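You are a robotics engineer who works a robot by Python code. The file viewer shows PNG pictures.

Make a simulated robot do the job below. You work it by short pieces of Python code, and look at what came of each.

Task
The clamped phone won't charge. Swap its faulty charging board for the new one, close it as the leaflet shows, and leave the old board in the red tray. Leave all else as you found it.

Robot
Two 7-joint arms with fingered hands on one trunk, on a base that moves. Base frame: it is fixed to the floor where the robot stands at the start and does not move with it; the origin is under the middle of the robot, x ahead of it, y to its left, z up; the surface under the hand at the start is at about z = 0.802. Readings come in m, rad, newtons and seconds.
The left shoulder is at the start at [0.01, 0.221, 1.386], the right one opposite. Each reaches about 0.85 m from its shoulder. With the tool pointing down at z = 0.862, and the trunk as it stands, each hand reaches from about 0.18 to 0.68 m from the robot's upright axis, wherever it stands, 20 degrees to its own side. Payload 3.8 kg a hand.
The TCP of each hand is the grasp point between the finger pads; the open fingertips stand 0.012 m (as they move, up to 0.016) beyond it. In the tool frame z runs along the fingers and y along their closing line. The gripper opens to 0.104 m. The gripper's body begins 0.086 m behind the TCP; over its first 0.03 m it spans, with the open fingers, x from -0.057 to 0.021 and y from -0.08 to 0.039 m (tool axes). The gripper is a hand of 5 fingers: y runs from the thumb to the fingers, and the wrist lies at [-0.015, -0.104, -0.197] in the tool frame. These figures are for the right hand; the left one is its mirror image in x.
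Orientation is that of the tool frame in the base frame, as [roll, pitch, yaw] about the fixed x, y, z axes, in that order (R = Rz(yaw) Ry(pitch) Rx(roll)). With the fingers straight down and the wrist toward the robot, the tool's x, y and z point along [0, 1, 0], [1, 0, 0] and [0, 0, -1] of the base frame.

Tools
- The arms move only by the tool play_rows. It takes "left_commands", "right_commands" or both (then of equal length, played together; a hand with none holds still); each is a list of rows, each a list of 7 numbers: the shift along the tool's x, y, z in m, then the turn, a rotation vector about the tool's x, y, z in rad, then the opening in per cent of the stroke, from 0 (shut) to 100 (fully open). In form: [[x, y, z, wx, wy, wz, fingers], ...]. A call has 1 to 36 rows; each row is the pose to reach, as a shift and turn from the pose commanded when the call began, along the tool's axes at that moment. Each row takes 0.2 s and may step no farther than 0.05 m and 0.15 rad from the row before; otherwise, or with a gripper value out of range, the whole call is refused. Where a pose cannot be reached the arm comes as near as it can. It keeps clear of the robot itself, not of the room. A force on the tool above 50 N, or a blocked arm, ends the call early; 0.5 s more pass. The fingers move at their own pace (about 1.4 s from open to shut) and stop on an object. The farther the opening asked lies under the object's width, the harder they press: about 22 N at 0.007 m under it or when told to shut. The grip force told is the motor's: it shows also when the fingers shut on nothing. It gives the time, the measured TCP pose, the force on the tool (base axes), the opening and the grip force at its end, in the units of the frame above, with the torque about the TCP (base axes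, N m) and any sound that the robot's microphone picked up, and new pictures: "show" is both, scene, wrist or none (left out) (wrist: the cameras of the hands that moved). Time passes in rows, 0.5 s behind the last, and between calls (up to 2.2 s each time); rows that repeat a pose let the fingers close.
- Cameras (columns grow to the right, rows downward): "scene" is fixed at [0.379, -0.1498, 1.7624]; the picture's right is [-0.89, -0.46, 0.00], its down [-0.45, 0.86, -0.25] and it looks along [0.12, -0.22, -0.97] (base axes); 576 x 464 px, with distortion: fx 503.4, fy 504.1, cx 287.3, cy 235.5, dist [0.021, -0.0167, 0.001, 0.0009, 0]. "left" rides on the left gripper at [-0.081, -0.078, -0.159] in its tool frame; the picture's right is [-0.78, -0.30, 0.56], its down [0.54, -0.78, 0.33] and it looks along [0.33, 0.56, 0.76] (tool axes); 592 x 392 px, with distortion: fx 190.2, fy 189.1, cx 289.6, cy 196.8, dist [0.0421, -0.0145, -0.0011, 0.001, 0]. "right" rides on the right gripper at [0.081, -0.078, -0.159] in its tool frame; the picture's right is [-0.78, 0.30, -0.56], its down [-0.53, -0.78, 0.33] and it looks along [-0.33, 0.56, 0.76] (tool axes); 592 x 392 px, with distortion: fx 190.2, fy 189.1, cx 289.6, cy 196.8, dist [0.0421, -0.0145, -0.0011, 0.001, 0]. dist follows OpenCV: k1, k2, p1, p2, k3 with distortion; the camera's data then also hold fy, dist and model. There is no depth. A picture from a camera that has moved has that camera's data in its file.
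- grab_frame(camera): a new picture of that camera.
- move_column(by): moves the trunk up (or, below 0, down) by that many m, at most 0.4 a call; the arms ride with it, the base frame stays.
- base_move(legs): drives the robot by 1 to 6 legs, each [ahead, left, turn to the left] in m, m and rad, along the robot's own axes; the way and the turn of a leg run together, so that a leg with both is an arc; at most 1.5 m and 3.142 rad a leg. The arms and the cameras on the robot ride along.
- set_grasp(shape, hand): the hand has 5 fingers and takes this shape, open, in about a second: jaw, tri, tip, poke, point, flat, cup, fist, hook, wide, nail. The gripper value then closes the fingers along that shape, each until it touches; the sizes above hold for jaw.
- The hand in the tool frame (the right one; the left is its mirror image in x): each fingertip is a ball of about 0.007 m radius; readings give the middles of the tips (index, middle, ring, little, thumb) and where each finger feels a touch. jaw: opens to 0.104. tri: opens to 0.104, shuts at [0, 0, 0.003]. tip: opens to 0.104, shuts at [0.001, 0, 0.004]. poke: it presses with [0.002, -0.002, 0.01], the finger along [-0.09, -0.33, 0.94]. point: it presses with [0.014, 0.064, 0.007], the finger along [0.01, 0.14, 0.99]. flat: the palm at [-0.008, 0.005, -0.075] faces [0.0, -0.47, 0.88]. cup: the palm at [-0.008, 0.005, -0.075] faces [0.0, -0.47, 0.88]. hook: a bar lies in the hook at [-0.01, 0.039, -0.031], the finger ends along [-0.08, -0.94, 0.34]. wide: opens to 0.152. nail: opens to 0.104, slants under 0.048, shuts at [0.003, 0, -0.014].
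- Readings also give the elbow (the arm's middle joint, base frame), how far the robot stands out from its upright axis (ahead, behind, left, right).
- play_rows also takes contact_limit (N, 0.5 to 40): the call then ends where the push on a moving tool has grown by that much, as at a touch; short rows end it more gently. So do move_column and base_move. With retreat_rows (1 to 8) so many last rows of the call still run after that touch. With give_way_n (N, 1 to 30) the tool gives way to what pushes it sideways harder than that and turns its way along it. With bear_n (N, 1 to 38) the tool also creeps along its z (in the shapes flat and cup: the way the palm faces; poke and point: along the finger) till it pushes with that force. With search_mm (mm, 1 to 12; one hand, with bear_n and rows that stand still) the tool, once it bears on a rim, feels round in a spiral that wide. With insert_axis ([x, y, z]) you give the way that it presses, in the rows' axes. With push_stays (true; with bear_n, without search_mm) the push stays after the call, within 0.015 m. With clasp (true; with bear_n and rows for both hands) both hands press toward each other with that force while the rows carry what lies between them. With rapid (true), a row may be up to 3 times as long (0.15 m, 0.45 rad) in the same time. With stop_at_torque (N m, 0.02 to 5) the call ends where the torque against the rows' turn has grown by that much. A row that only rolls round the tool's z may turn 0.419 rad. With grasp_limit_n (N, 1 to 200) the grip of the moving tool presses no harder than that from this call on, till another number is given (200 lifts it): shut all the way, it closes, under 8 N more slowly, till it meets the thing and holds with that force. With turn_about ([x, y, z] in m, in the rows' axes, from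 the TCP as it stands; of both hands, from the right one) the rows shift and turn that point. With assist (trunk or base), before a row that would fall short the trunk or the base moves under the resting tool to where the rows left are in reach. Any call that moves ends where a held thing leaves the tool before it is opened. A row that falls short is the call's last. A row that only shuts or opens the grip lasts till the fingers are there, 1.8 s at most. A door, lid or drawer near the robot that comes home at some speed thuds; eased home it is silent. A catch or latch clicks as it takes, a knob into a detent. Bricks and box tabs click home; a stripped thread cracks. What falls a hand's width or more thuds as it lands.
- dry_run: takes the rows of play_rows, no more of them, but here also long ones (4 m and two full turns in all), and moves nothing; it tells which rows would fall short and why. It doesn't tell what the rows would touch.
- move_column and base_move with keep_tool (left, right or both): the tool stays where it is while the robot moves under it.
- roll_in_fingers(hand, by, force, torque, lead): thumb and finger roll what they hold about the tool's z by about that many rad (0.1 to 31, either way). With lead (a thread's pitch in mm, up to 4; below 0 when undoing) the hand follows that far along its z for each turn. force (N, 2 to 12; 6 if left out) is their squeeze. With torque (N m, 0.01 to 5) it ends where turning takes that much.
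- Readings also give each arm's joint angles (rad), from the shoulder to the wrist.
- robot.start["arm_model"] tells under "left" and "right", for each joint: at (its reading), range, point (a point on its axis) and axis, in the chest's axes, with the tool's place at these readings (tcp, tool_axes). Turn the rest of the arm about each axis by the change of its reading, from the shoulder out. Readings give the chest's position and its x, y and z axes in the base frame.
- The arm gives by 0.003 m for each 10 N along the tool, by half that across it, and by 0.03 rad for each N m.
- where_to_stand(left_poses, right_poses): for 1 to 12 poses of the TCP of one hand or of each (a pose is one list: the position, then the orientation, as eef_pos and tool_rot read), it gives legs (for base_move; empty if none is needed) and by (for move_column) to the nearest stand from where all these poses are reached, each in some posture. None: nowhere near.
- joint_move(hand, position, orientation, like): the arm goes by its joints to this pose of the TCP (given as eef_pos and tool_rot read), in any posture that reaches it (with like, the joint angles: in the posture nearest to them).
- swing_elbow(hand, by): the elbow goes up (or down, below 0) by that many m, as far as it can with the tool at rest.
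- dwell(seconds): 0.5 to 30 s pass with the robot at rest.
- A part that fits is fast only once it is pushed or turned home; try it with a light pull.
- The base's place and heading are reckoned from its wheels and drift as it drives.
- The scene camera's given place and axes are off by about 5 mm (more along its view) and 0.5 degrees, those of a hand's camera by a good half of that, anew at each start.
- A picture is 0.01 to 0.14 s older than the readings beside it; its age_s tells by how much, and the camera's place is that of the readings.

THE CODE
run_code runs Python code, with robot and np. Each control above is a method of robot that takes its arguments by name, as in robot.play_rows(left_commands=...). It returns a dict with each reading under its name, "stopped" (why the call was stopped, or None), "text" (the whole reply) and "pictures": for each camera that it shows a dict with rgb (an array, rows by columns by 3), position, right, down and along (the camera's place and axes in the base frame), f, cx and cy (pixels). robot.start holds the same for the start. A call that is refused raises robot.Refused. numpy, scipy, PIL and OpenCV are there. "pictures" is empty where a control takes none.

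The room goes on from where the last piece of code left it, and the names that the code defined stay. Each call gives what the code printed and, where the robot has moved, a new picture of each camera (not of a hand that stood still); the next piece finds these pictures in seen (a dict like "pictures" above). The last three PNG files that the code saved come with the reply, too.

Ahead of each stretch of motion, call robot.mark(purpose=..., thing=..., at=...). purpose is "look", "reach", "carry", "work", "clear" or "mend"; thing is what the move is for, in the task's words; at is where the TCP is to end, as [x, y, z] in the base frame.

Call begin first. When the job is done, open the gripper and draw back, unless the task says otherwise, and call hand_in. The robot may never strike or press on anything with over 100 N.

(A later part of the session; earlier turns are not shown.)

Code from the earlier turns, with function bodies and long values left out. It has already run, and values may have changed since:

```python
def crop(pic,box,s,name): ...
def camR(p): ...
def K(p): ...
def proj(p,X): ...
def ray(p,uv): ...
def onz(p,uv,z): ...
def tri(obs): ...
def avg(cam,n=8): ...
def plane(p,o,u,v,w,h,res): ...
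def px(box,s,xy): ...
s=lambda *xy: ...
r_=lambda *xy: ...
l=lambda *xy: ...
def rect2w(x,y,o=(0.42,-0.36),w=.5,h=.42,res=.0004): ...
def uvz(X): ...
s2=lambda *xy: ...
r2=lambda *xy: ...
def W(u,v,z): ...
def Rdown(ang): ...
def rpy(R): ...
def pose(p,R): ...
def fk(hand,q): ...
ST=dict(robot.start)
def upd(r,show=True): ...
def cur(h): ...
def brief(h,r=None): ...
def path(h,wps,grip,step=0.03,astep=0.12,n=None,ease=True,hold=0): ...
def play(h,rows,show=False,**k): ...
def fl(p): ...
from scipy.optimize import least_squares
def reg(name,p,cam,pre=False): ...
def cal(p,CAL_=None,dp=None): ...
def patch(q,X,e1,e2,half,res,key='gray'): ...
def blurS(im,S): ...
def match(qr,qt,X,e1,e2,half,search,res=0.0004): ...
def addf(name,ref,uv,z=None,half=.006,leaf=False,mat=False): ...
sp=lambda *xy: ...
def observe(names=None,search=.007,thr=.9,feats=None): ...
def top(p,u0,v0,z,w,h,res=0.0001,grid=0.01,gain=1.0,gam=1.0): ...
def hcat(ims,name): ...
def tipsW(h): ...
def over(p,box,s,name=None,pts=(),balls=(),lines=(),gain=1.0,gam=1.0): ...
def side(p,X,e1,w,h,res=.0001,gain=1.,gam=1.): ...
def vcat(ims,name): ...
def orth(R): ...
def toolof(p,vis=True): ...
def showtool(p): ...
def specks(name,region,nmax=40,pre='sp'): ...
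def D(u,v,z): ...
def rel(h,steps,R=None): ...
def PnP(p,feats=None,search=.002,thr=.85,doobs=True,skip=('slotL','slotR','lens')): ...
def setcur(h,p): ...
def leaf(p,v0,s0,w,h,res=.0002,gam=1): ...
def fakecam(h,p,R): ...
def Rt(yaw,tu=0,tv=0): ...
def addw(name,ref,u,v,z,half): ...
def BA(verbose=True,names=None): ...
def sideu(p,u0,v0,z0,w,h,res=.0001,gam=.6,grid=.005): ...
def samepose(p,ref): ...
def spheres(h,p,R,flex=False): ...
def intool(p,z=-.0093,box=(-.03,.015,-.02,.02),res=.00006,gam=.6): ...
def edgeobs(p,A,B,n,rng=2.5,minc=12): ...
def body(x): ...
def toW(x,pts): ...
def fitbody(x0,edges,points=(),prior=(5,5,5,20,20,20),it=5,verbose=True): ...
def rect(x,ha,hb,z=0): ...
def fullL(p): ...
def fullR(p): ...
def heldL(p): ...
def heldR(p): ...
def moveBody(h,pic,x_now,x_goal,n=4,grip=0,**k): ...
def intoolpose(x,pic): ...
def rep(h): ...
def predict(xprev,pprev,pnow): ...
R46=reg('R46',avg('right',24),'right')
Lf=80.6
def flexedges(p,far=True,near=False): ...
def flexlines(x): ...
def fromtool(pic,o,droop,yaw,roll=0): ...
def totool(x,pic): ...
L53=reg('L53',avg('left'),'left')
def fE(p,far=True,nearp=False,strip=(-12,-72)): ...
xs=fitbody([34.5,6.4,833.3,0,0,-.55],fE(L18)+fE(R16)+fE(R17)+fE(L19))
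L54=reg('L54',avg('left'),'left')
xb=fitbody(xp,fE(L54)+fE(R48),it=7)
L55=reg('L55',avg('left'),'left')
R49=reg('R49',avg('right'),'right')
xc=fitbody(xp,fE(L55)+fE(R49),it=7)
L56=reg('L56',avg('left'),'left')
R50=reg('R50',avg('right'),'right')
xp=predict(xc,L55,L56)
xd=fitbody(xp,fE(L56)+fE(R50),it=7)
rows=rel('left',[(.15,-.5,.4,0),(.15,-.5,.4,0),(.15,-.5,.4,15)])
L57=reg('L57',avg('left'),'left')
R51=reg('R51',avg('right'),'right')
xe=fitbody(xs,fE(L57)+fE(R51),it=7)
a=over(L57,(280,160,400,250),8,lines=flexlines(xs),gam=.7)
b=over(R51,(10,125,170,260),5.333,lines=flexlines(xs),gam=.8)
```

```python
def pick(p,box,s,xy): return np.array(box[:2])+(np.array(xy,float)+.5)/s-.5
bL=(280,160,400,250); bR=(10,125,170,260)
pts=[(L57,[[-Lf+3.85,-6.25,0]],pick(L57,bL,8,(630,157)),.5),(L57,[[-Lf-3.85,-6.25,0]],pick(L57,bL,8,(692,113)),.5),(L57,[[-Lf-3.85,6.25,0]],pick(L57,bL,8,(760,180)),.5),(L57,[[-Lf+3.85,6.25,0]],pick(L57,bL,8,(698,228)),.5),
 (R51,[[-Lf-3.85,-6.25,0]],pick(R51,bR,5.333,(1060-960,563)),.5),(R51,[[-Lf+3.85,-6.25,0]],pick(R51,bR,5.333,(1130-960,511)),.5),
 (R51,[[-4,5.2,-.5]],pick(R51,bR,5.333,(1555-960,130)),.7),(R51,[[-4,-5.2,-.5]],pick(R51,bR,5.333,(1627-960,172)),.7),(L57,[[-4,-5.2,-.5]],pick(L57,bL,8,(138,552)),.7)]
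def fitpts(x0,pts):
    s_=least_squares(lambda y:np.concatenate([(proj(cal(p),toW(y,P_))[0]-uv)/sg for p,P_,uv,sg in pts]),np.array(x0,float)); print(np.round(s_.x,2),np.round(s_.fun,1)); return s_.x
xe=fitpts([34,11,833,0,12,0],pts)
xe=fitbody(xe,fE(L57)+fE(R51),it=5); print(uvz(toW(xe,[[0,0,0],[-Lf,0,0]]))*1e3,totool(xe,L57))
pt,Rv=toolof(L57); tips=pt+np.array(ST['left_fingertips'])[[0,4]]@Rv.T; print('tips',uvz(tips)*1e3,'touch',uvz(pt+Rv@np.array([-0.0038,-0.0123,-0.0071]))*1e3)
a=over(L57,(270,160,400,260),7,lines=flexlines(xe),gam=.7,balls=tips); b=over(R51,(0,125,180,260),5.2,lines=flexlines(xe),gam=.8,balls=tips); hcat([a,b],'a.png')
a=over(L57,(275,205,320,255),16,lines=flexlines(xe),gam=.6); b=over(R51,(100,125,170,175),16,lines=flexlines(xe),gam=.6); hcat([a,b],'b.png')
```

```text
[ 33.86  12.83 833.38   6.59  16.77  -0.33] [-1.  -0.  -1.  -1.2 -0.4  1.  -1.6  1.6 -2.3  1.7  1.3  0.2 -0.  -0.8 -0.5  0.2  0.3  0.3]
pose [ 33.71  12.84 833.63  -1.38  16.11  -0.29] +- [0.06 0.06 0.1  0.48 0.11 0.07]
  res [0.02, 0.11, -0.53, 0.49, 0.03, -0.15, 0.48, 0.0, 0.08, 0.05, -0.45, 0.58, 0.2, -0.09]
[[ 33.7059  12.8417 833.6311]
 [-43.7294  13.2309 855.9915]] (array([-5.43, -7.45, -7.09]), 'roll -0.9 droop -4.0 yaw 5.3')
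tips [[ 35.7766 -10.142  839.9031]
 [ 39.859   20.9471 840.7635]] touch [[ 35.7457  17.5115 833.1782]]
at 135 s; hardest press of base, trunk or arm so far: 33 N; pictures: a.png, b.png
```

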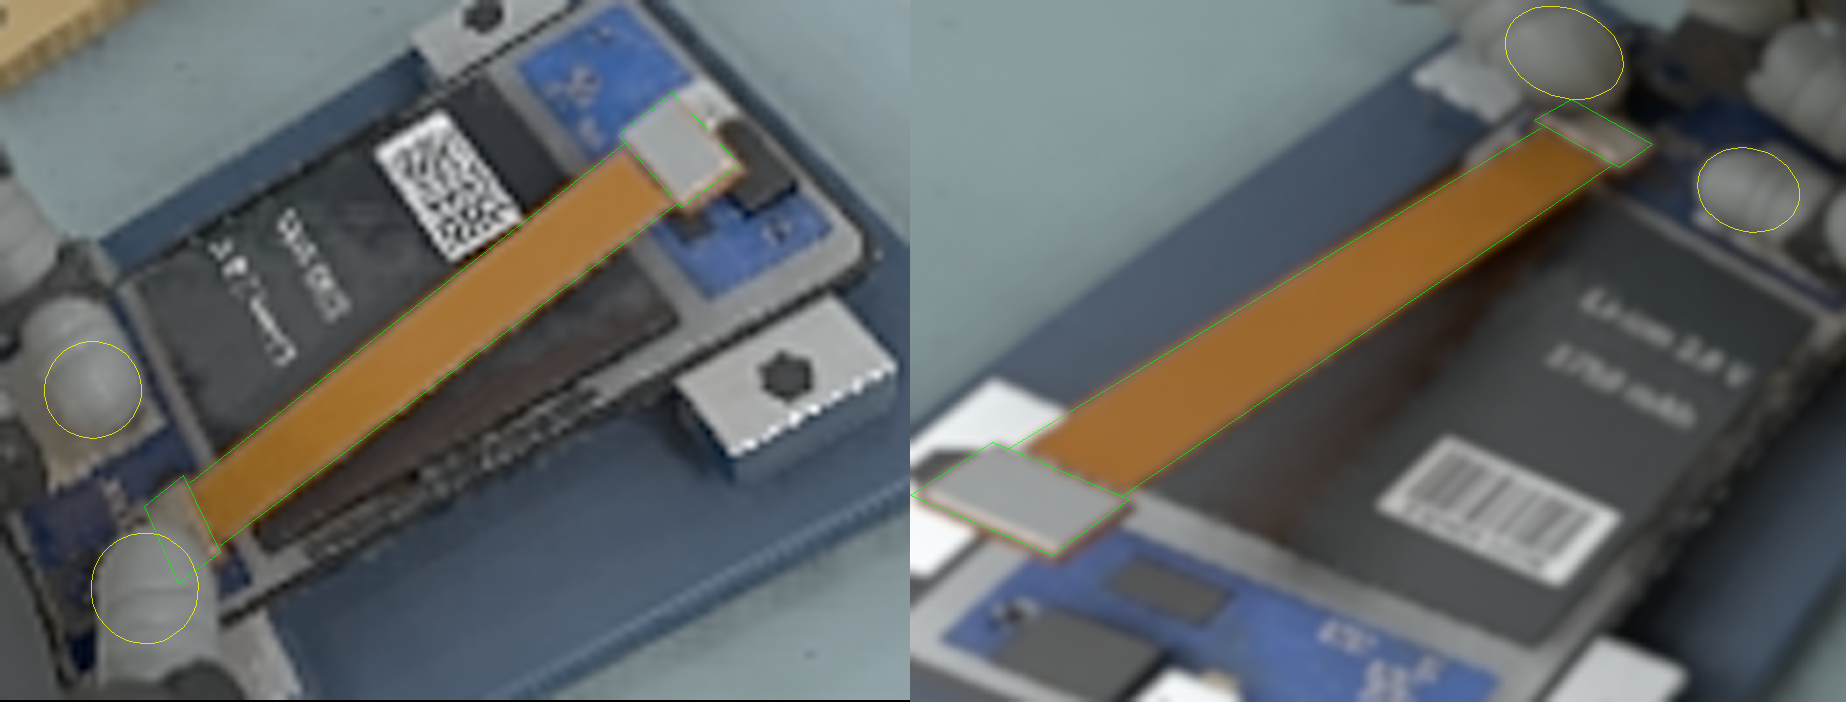

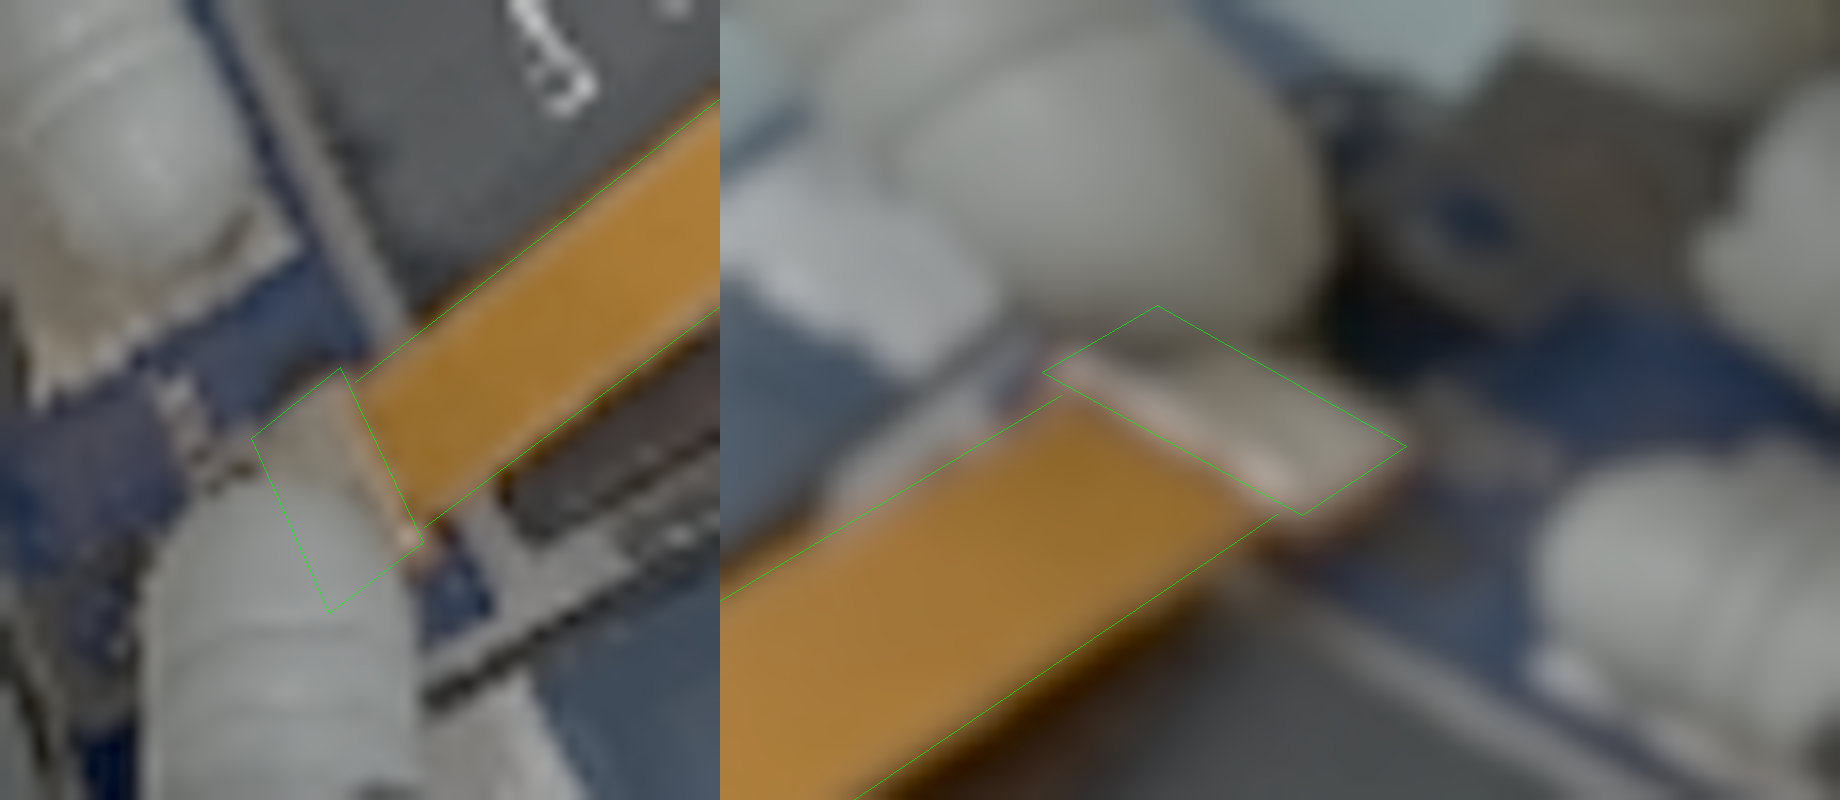

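```python
setcur('left',L57)
robot.mark(purpose='mend',thing='flex cable',at=fl(W(.0377,-.001,.8258)))
rows=rel('left',[(.3,-1.5,0,15),(.6,-3.2,0,15),(.8,-4.8,0,15),(.9,-5.9,0,15)])
r=play('left',rows); rep('left')
L58=reg('L58',avg('left'),'left'); PnP(L58,search=.003)
R52=reg('R52',avg('right'),'right'); PnP(R52,search=.003)
xp=predict(xe,L57,L58); print(np.round(xp,2))
a=over(L58,(270,160,400,260),7,lines=flexlines(xp),gam=.7); b=over(R52,(0,125,180,260),5.2,lines=flexlines(xp),gam=.8); hcat([a,b],'a.png')
```

```text
left uvz [ 0.0385 -0.      0.8249] yaw -95.40 z-axis(u,v) -0.2089 -0.0048 F [-0.7, 0.1, -0.2] w 0.0167 gf 0.1 elbow [-0.0893  0.3658  1.0337] stop None
 tips [[-2.5, 15.4, -13.5], [-3.2, -14.9, -14.2]] touch [[-0.0037, -0.0126, -0.0075]] gf 0.1 mean F None []
L58 55 feats, med px 0.18 [-0.03 -1.35 -1.5  -0.53 -0.33 -0.12]
L58 raw [ 37.3935   0.2481 827.0983] yaw -95.33 z(u,v) -0.2089 -0.0055
L58 vis [ 37.9772  -1.0677 825.6509] yaw -95.34 z(u,v) -0.2084 -0.0058
R52 27 feats, med px 0.07 [-0.39 -1.09  0.76  0.14  0.3   0.06]
R52 raw [  28.9795 -134.9747  861.0402] yaw -0.20 z(u,v) -0.0014 0.0057
R52 vis [  28.9998 -136.1232  861.7712] yaw -0.20 z(u,v) -0.0017 0.0057
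[ 34.86   6.91 833.51  -1.33  16.07  -0.28]
at 136 s; hardest press of base, trunk or arm so far: 33 N; pictures: scene, left, a.png
```

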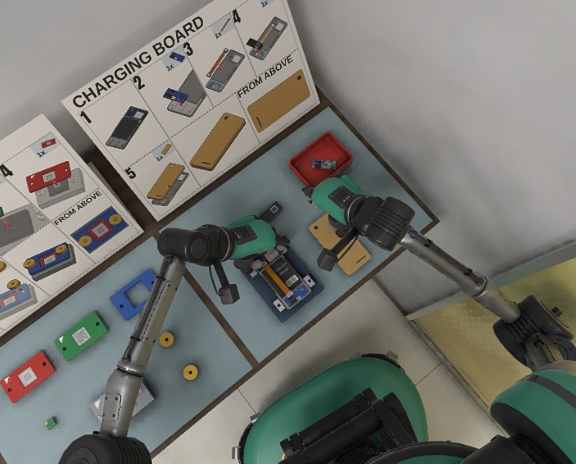

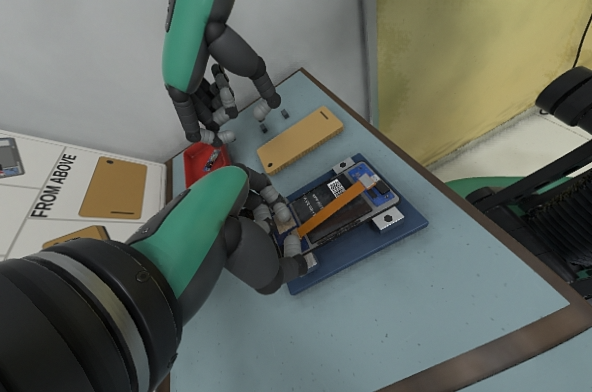

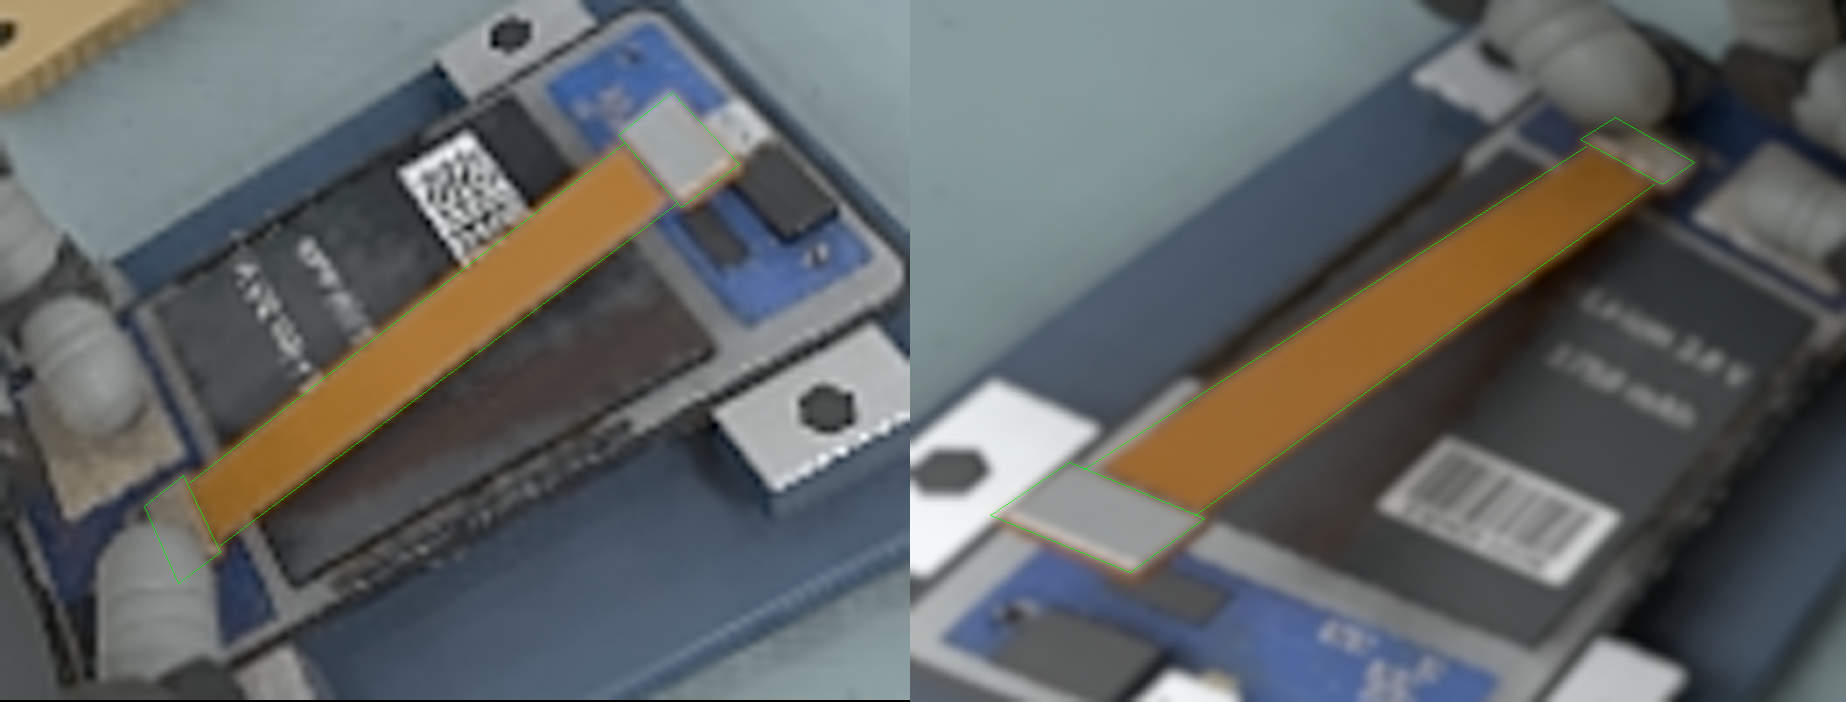

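```python
xf=fitbody(xp,fE(L58)+fE(R52),it=5); print(uvz(toW(xf,[[0,0,0],[-Lf,0,0]]))*1e3,totool(xf,L58))
setcur('left',L58)
robot.mark(purpose='mend',thing='flex cable',at=fl(W(.0379,-.0012,.8287)))
rows=rel('left',[(0,-.1,.7,15),(0,-.2,1.4,15),(0,-.2,2.2,15),(0,-.2,3.0,15)])
r=play('left',rows); rep('left')
L59=reg('L59',avg('left'),'left'); PnP(L59,search=.003)
R53=reg('R53',avg('right'),'right'); PnP(R53,search=.003)
xp=predict(xf,L58,L59); print(np.round(xp,2))
a=over(L59,(270,160,400,260),7,lines=flexlines(xs),gam=.7); b=over(R53,(0,125,180,260),5.2,lines=flexlines(xs),gam=.8); hcat([a,b],'a.png')
```

```text
pose [ 34.78   6.47 833.86   0.27  16.18  -0.46] +- [0.06 0.06 0.11 0.54 0.12 0.07]
  res [-0.04, 0.02, -0.62, 0.31, 0.35, -0.2, 0.46, -0.02, 0.12, -0.06, 0.22, -0.25, 0.19, 0.41]
[[ 34.7827   6.466  833.8633]
 [-42.6242   7.0839 856.3167]] (array([-5.53, -6.99, -7.41]), 'roll 0.7 droop -4.2 yaw 5.1')
left uvz [ 0.038  -0.0022  0.8287] yaw -95.40 z-axis(u,v) -0.2089 -0.0048 F [0.8, 1.0, 0.6] w 0.0165 gf 0.0 elbow [-0.0933  0.3668  1.0305] stop None
 tips [[-2.5, 15.4, -13.5], [-3.0, -15.6, -14.7]] touch [[-0.0043, -0.0114, -0.0081]] gf 0.0 mean F None []
L59 48 feats, med px 0.19 [ 0.7   0.36 -0.55 -0.87 -0.21  0.9 ]
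L59 raw [ 37.193   -2.6326 829.9778] yaw -95.40 z(u,v) -0.2090 -0.0051
L59 vis [ 37.8631  -2.1119 829.5165] yaw -95.35 z(u,v) -0.2085 -0.0059
R53 28 feats, med px 0.08 [-0.46 -1.04  0.66 -0.05  0.11  0.08]
R53 raw [  28.9795 -134.9747  861.0402] yaw -0.20 z(u,v) -0.0014 0.0057
R53 vis [  28.9635 -136.1154  861.697 ] yaw -0.20 z(u,v) -0.0014 0.0056
[ 34.67   5.42 837.73   0.26  16.18  -0.47]
at 137 s; hardest press of base, trunk or arm so far: 33 N; pictures: scene, left, a.png
```

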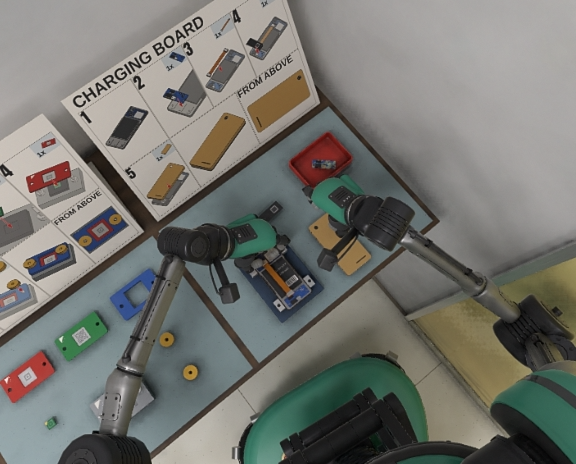

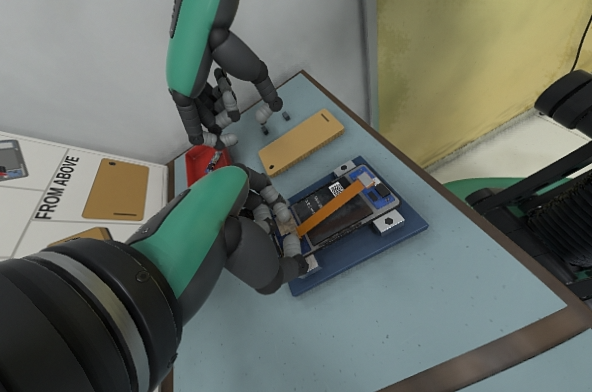

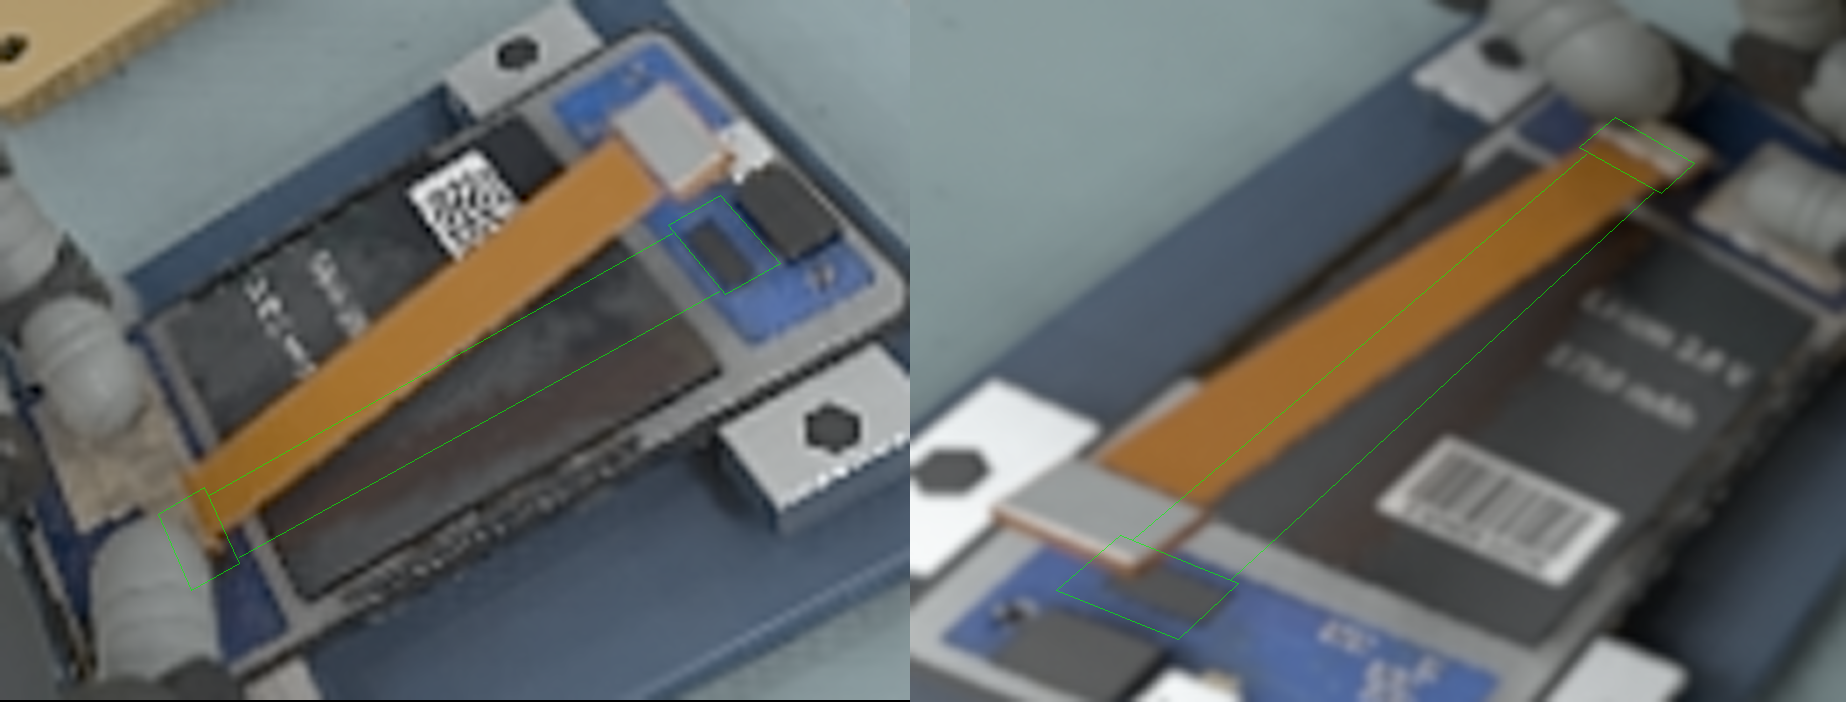

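```python
xg=fitbody(xp+np.array([0,-1,0,0,1,0]),fE(L59)+fE(R53),it=7); print(uvz(toW(xg,[[0,0,0],[-Lf,0,0]]))*1e3,totool(xg,L59))
pt,Rv=toolof(L59); tips=pt+np.array(ST['left_fingertips'])[[0,4]]@Rv.T; o,Rb=body(xg)
print('tips in plug frame',np.round((tips-o)@Rb*1e3,1),'touch',np.round((pt+Rv@np.array([-0.0043,-0.0114,-0.0081])-o)@Rb*1e3,1))
a=over(L59,(270,160,400,260),7,lines=flexlines(xg),gam=.7); b=over(R53,(0,125,180,260),5.2,lines=flexlines(xg),gam=.8); hcat([a,b],'a.png')
a=over(L59,(275,205,320,255),16,gam=.6); b=over(R53,(100,125,170,175),16,gam=.6); hcat([a,b],'b.png')
# sockets, as seen now
ims=[top(p,u0,.007,.8308,.024,.02,res=.00005,grid=.002,gam=.6) for p,u0 in ((L59,-.046),(R46,-.046),(R46,.034),(L53,.034))]; hcat(ims,'c.png')
```

```text
pose [ 34.78   5.09 838.58  -1.7   16.74  -0.34] +- [0.05 0.06 0.1  0.51 0.11 0.07]
  res [-0.02, -0.03, -0.68, 0.38, 0.03, -0.23, 0.15, -0.23, 0.1, 0.0, 0.01, -0.22, 0.48, -0.4]
[[ 34.7754   5.0866 838.5761]
 [-42.4077   5.5422 861.7908]] (array([-5.58, -6.64, -8.26]), 'roll -1.3 droop -4.7 yaw 5.2')
tips in plug frame [[  0.6 -22.3   4.8]
 [  2.8   8.5   6.9]] touch [1.7 4.6 0.1]
at 137 s; hardest press of base, trunk or arm so far: 33 N; pictures: a.png, b.png, c.png
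```

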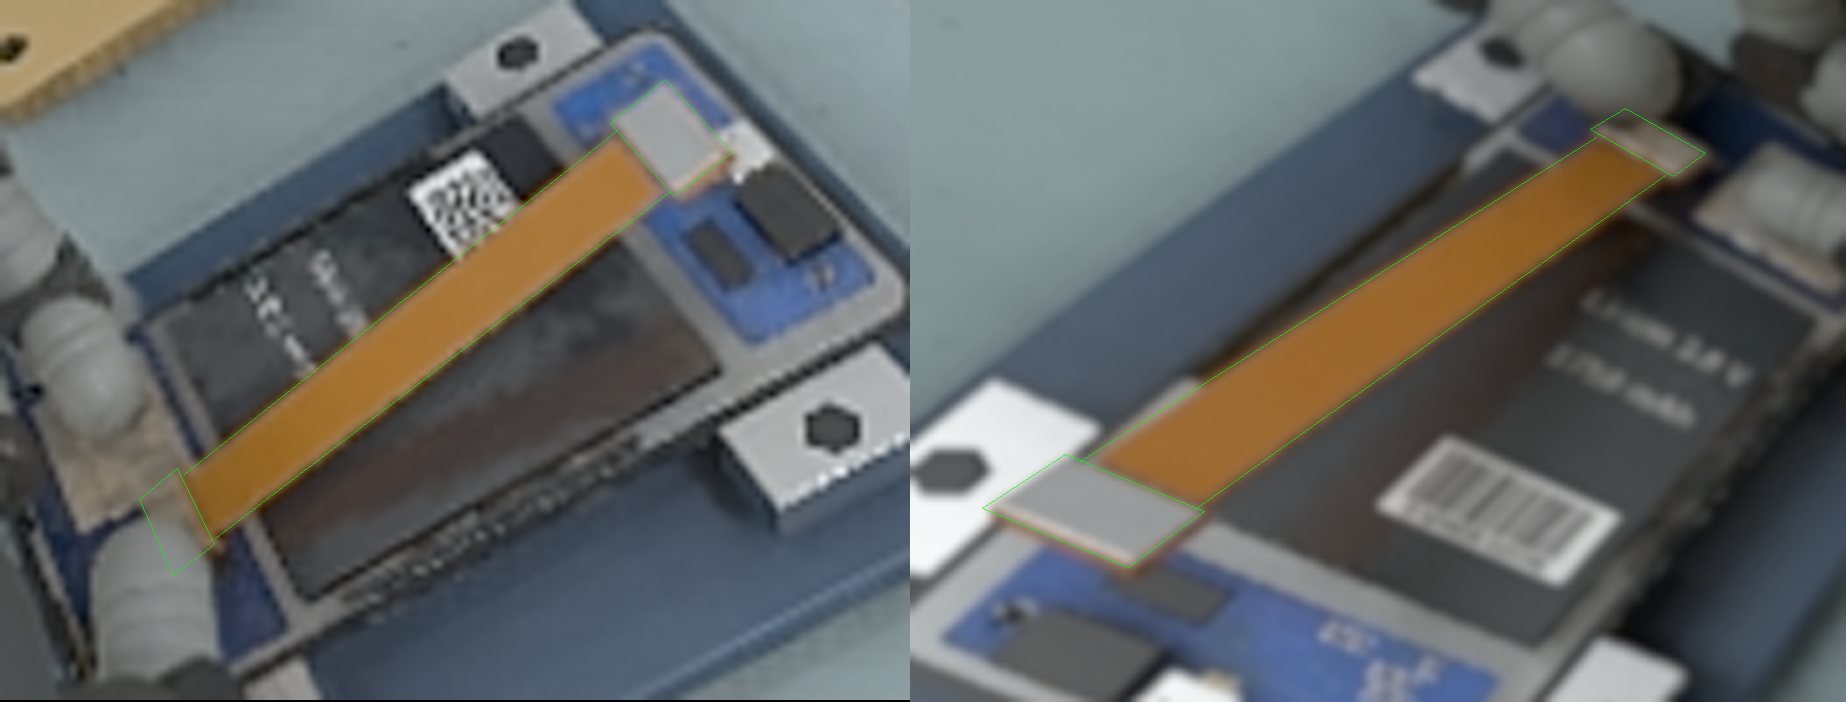

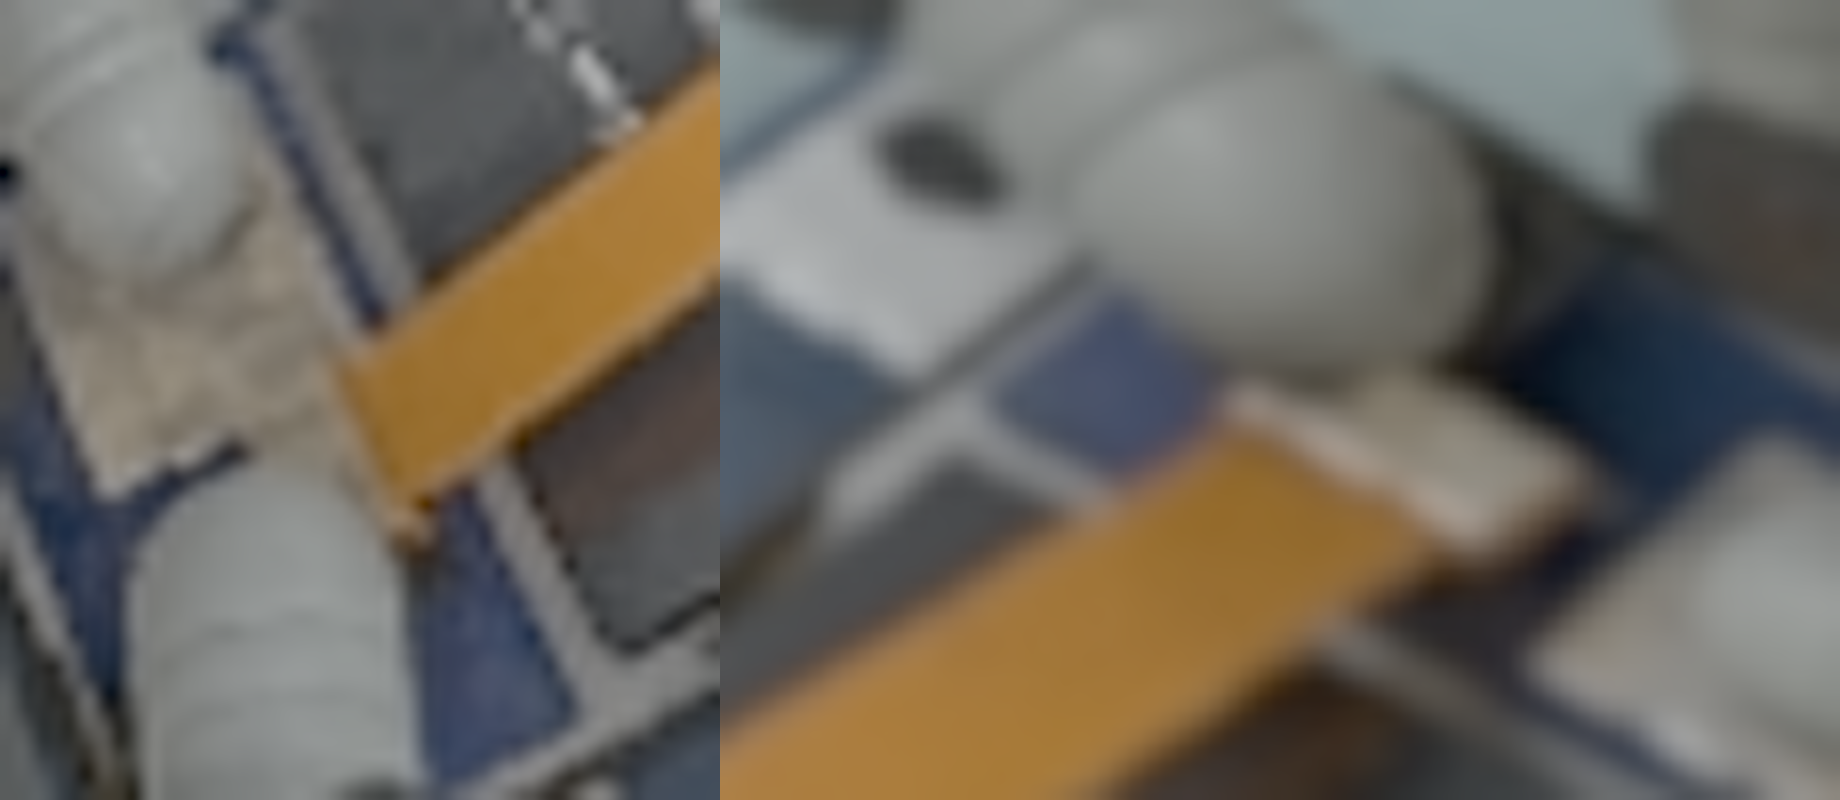

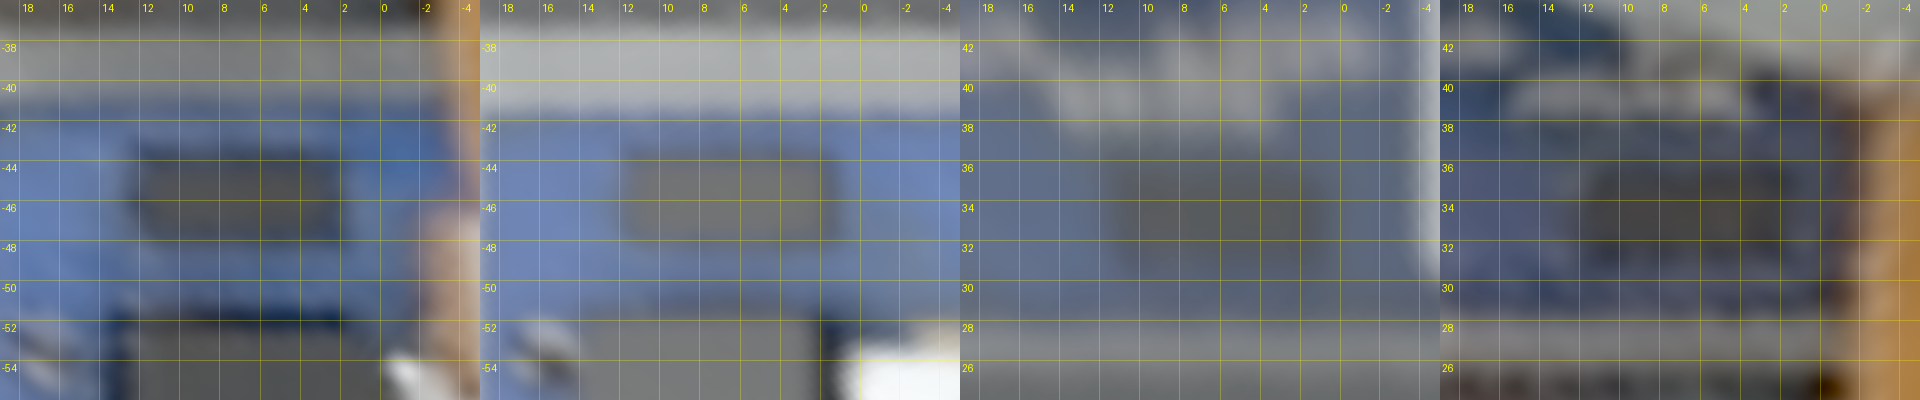

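```python
goal=[34.1,6.5,835.0,-2.3,0.,-.5]
p,R=toolof(L59); o0,R0=body(xg); o1,R1=body(np.array(goal)); tgt=o1+R1@R0.T@(p-o0); print(uvz(tgt))
robot.mark(purpose='mend',thing='flex cable',at=fl(tgt))
setcur('left',L59); rows=path('left',[(tgt,R1@R0.T@R)],15,n=7,ease=True)
r=play('left',rows); rep('left')
L60=reg('L60',avg('left'),'left'); PnP(L60,search=.003)
R54=reg('R54',avg('right'),'right'); PnP(R54,search=.003)
xp=predict(xg,L59,L60); print(np.round(xp,2))
xh=fitbody(xp,fE(L60)+fE(R54),it=7); print(uvz(toW(xh,[[0,0,0],[-Lf,0,0]]))*1e3,totool(xh,L60))
a=over(L60,(270,140,400,240),7,lines=flexlines(xh),gam=.7); b=over(R54,(0,125,180,260),5.2,lines=flexlines(xh),gam=.8); hcat([a,b],'a.png')
```

```text
[[ 0.0396 -0.0008  0.8273]]
left uvz [0.0402 0.0004 0.8263] yaw -95.51 z-axis(u,v) 0.0808 -0.0154 F [0.1, -0.1, 0.5] w 0.0165 gf 0.0 elbow [-0.0963  0.4039  1.0405] stop None
 tips [[-2.5, 15.4, -13.5], [-3.0, -15.6, -14.7]] touch [[-0.0039, -0.0111, -0.0077]] gf 0.0 mean F None []
L60 63 feats, med px 0.15 [ 0.2  -0.47 -0.73 -1.56  0.18 -0.17]
L60 raw [ 38.7502   0.8071 827.332 ] yaw -95.52 z(u,v) 0.0819 -0.0150
L60 vis [ 39.1721   0.2128 826.7799] yaw -95.53 z(u,v) 0.0824 -0.0166
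R54 29 feats, med px 0.06 [-0.38 -1.14  0.76  0.36  0.21  0.19]
R54 raw [  28.8621 -134.9139  861.1427] yaw -0.20 z(u,v) -0.0013 0.0057
R54 vis [  28.9238 -136.0588  861.8563] yaw -0.19 z(u,v) -0.0016 0.0060
[ 33.6    7.49 834.49  -2.21  -0.02  -0.31]
pose [ 33.79   7.46 833.87  -1.66   0.49   0.46] +- [0.07 0.06 0.13 0.55 0.13 0.06]
  res [0.07, -0.11, -0.54, 0.51, 0.03, -0.14, 0.09, 0.04, -0.02, -0.16, 0.89, -0.45, 0.08, -0.05]
[[ 33.7923   7.4609 833.8661]
 [-46.802    6.8072 834.5576]] (array([-5.43, -6.63, -7.62]), 'roll -0.7 droop -5.2 yaw 6.0')
at 139 s; hardest press of base, trunk or arm so far: 33 N; pictures: scene, left, a.png
```

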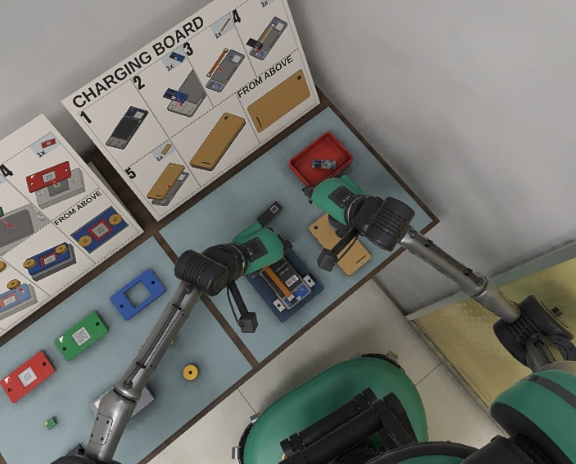

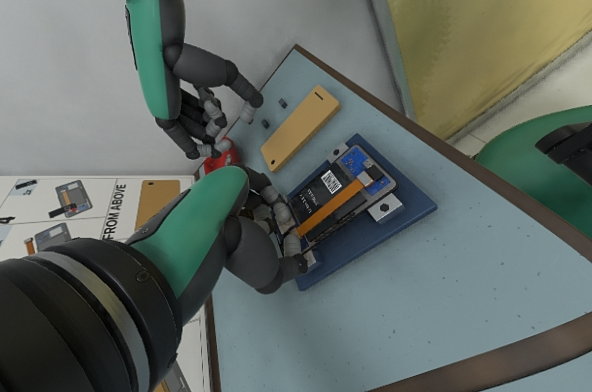

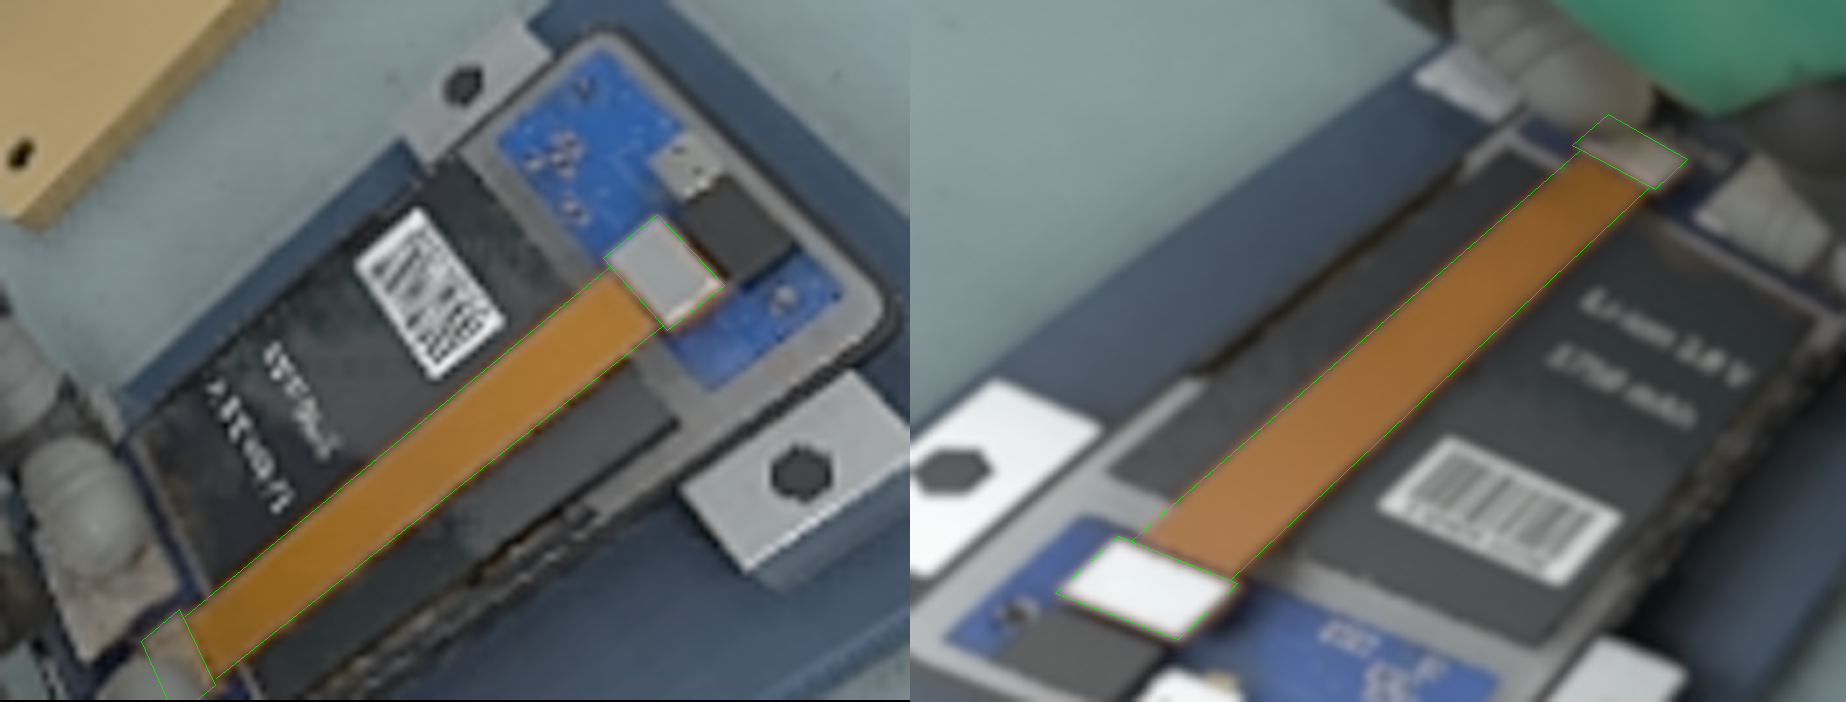

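```python
goal=[34.2,6.5,834.0,-1.66,-.5,-.5]
robot.mark(purpose='mend',thing='flex cable',at=fl(W(.0396,-.0008,.8269)))
r=moveBody('left',L60,xh,goal,n=2,grip=15); rep('left')
L61=reg('L61',avg('left'),'left'); PnP(L61,search=.003)
R55=reg('R55',avg('right'),'right'); PnP(R55,search=.003)
xp=predict(xh,L60,L61); print(np.round(xp,2))
xi=fitbody(xp,fE(L61)+fE(R55),it=7); print(uvz(toW(xi,[[0,0,0],[-Lf,0,0]]))*1e3,totool(xi,L61))
a=over(L61,(270,150,400,250),7,lines=flexlines(xs),gam=.7); b=over(R55,(0,125,180,260),5.2,lines=flexlines(xs),gam=.8); hcat([a,b],'a.png')
```

```text
left uvz [ 0.0405 -0.001   0.8267] yaw -96.43 z-axis(u,v) 0.0965 -0.0174 F [0.1, -0.3, -0.5] w 0.0171 gf 0.0 elbow [-0.0979  0.4011  1.0407] stop None
 tips [[-2.5, 15.4, -13.5], [-2.4, -15.7, -16.1]] touch [[-0.0043, -0.0126, -0.0078]] gf 0.0 mean F None []
L61 64 feats, med px 0.19 [-0.05  0.09 -0.98 -0.07  0.11  0.52]
L61 raw [ 40.0009  -1.6151 827.7885] yaw -96.42 z(u,v) 0.0976 -0.0184
L61 vis [ 39.9576  -1.5206 826.8142] yaw -96.39 z(u,v) 0.0975 -0.0185
R55 29 feats, med px 0.05 [-0.37 -1.05  0.77  0.26  0.24  0.13]
R55 raw [  28.9406 -135.0903  861.0387] yaw -0.20 z(u,v) -0.0013 0.0058
R55 vis [  28.9745 -136.1649  861.77  ] yaw -0.19 z(u,v) -0.0016 0.0059
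[ 34.58   5.81 833.81  -1.69  -0.4   -0.39]
pose [ 34.4    5.81 834.88  -3.02  -0.54  -0.92] +- [0.07 0.06 0.13 0.55 0.14 0.06]
  res [0.07, -0.12, -0.69, 0.55, 0.03, -0.1, 0.04, 0.03, -0.01, -0.24, 0.87, -0.41, 0.11, -0.15]
[[ 34.3989   5.8087 834.8821]
 [-46.1872   7.1037 834.1242]] (array([-5.51, -6.6 , -8.71]), 'roll -2.0 droop -5.1 yaw 5.5')
at 140 s; hardest press of base, trunk or arm so far: 33 N; pictures: scene, a.png
```

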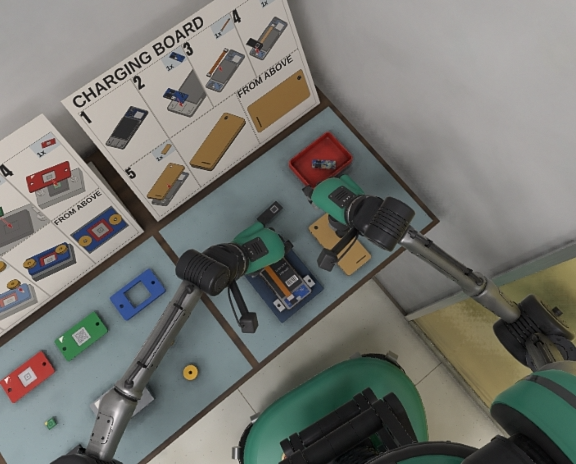

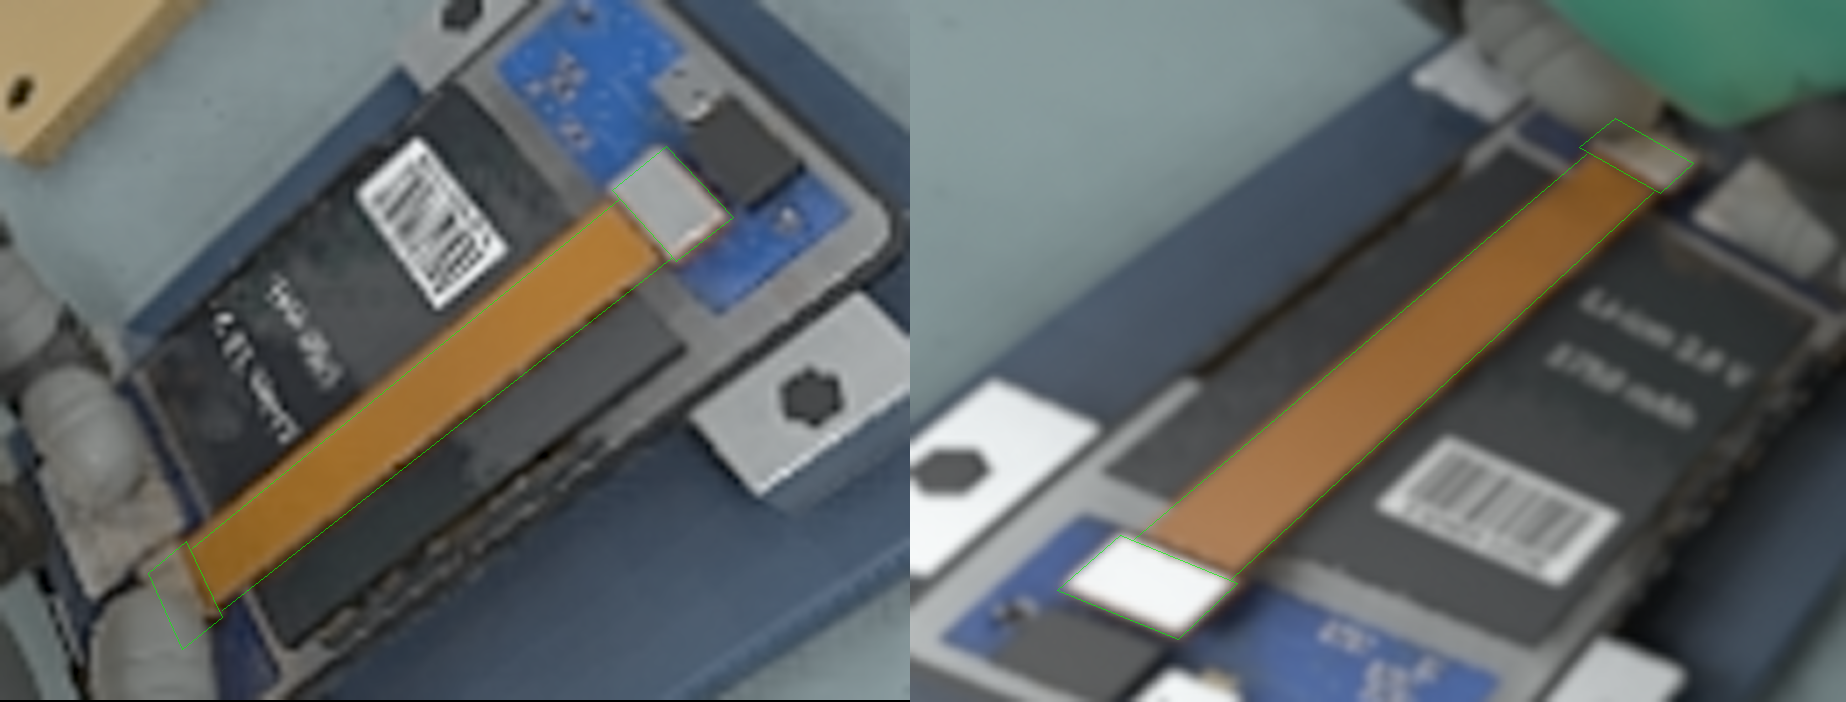

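```python
setcur('left',L61)
robot.mark(purpose='mend',thing='flex cable',at=fl(W(.0398,-.001,.8254)))
r=play('left',rel('left',[(-.15,.45,-.7,15,.25),(-.2,.5,-1.4,15,.3)])); rep('left')
L62=reg('L62',avg('left'),'left'); PnP(L62,search=.003)
R56=reg('R56',avg('right'),'right'); PnP(R56,search=.003)
xp=predict(xi,L61,L62); print(np.round(xp,2))
xj=fitbody(xp,fE(L62)+fE(R56),it=7); print(uvz(toW(xj,[[0,0,0],[-Lf,0,0]]))*1e3,totool(xj,L62))
a=over(L62,(270,150,400,250),7,lines=flexlines(xs),gam=.7); b=over(R56,(0,125,180,260),5.2,lines=flexlines(xs),gam=.8); hcat([a,b],'a.png')
```

```text
left uvz [ 0.0403 -0.0003  0.8249] yaw -96.43 z-axis(u,v) 0.0965 -0.0174 F [0.2, -0.2, 2.4] w 0.0165 gf 0.0 elbow [-0.0979  0.4011  1.0407] stop None
 tips [[-2.5, 15.4, -13.5], [-2.8, -16.1, -15.2]] touch [[-0.0061, -0.0114, -0.0075]] gf 0.0 mean F None []
L62 63 feats, med px 0.15 [-0.29 -0.15  0.25  0.19 -0.13  0.39]
L62 raw [ 40.0222  -1.1015 825.6243] yaw -96.38 z(u,v) 0.0974 -0.0190
L62 vis [ 39.8619  -1.2793 825.8615] yaw -96.35 z(u,v) 0.0974 -0.0187
R56 29 feats, med px 0.06 [-0.42 -1.15  0.73  0.36  0.19  0.16]
R56 raw [  28.8904 -134.9347  861.1664] yaw -0.20 z(u,v) -0.0011 0.0056
R56 vis [  28.9181 -136.101   861.8481] yaw -0.19 z(u,v) -0.0014 0.0058
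[ 34.3    6.05 833.93  -3.04  -0.53  -0.88]
pose [ 34.29   6.31 833.26  -1.74   1.22  -0.79] +- [0.07 0.06 0.13 0.54 0.13 0.06]
  res [0.07, -0.11, -0.66, 0.47, 0.03, -0.13, 0.09, 0.02, -0.01, -0.18, 0.79, -0.38, 0.16, -0.11]
[[ 34.2856   6.3137 833.2648]
 [-46.2883   7.4286 834.9853]] (array([-5.61, -6.87, -8.05]), 'roll -0.7 droop -6.8 yaw 5.6')
at 140 s; hardest press of base, trunk or arm so far: 33 N; pictures: scene, a.png
```

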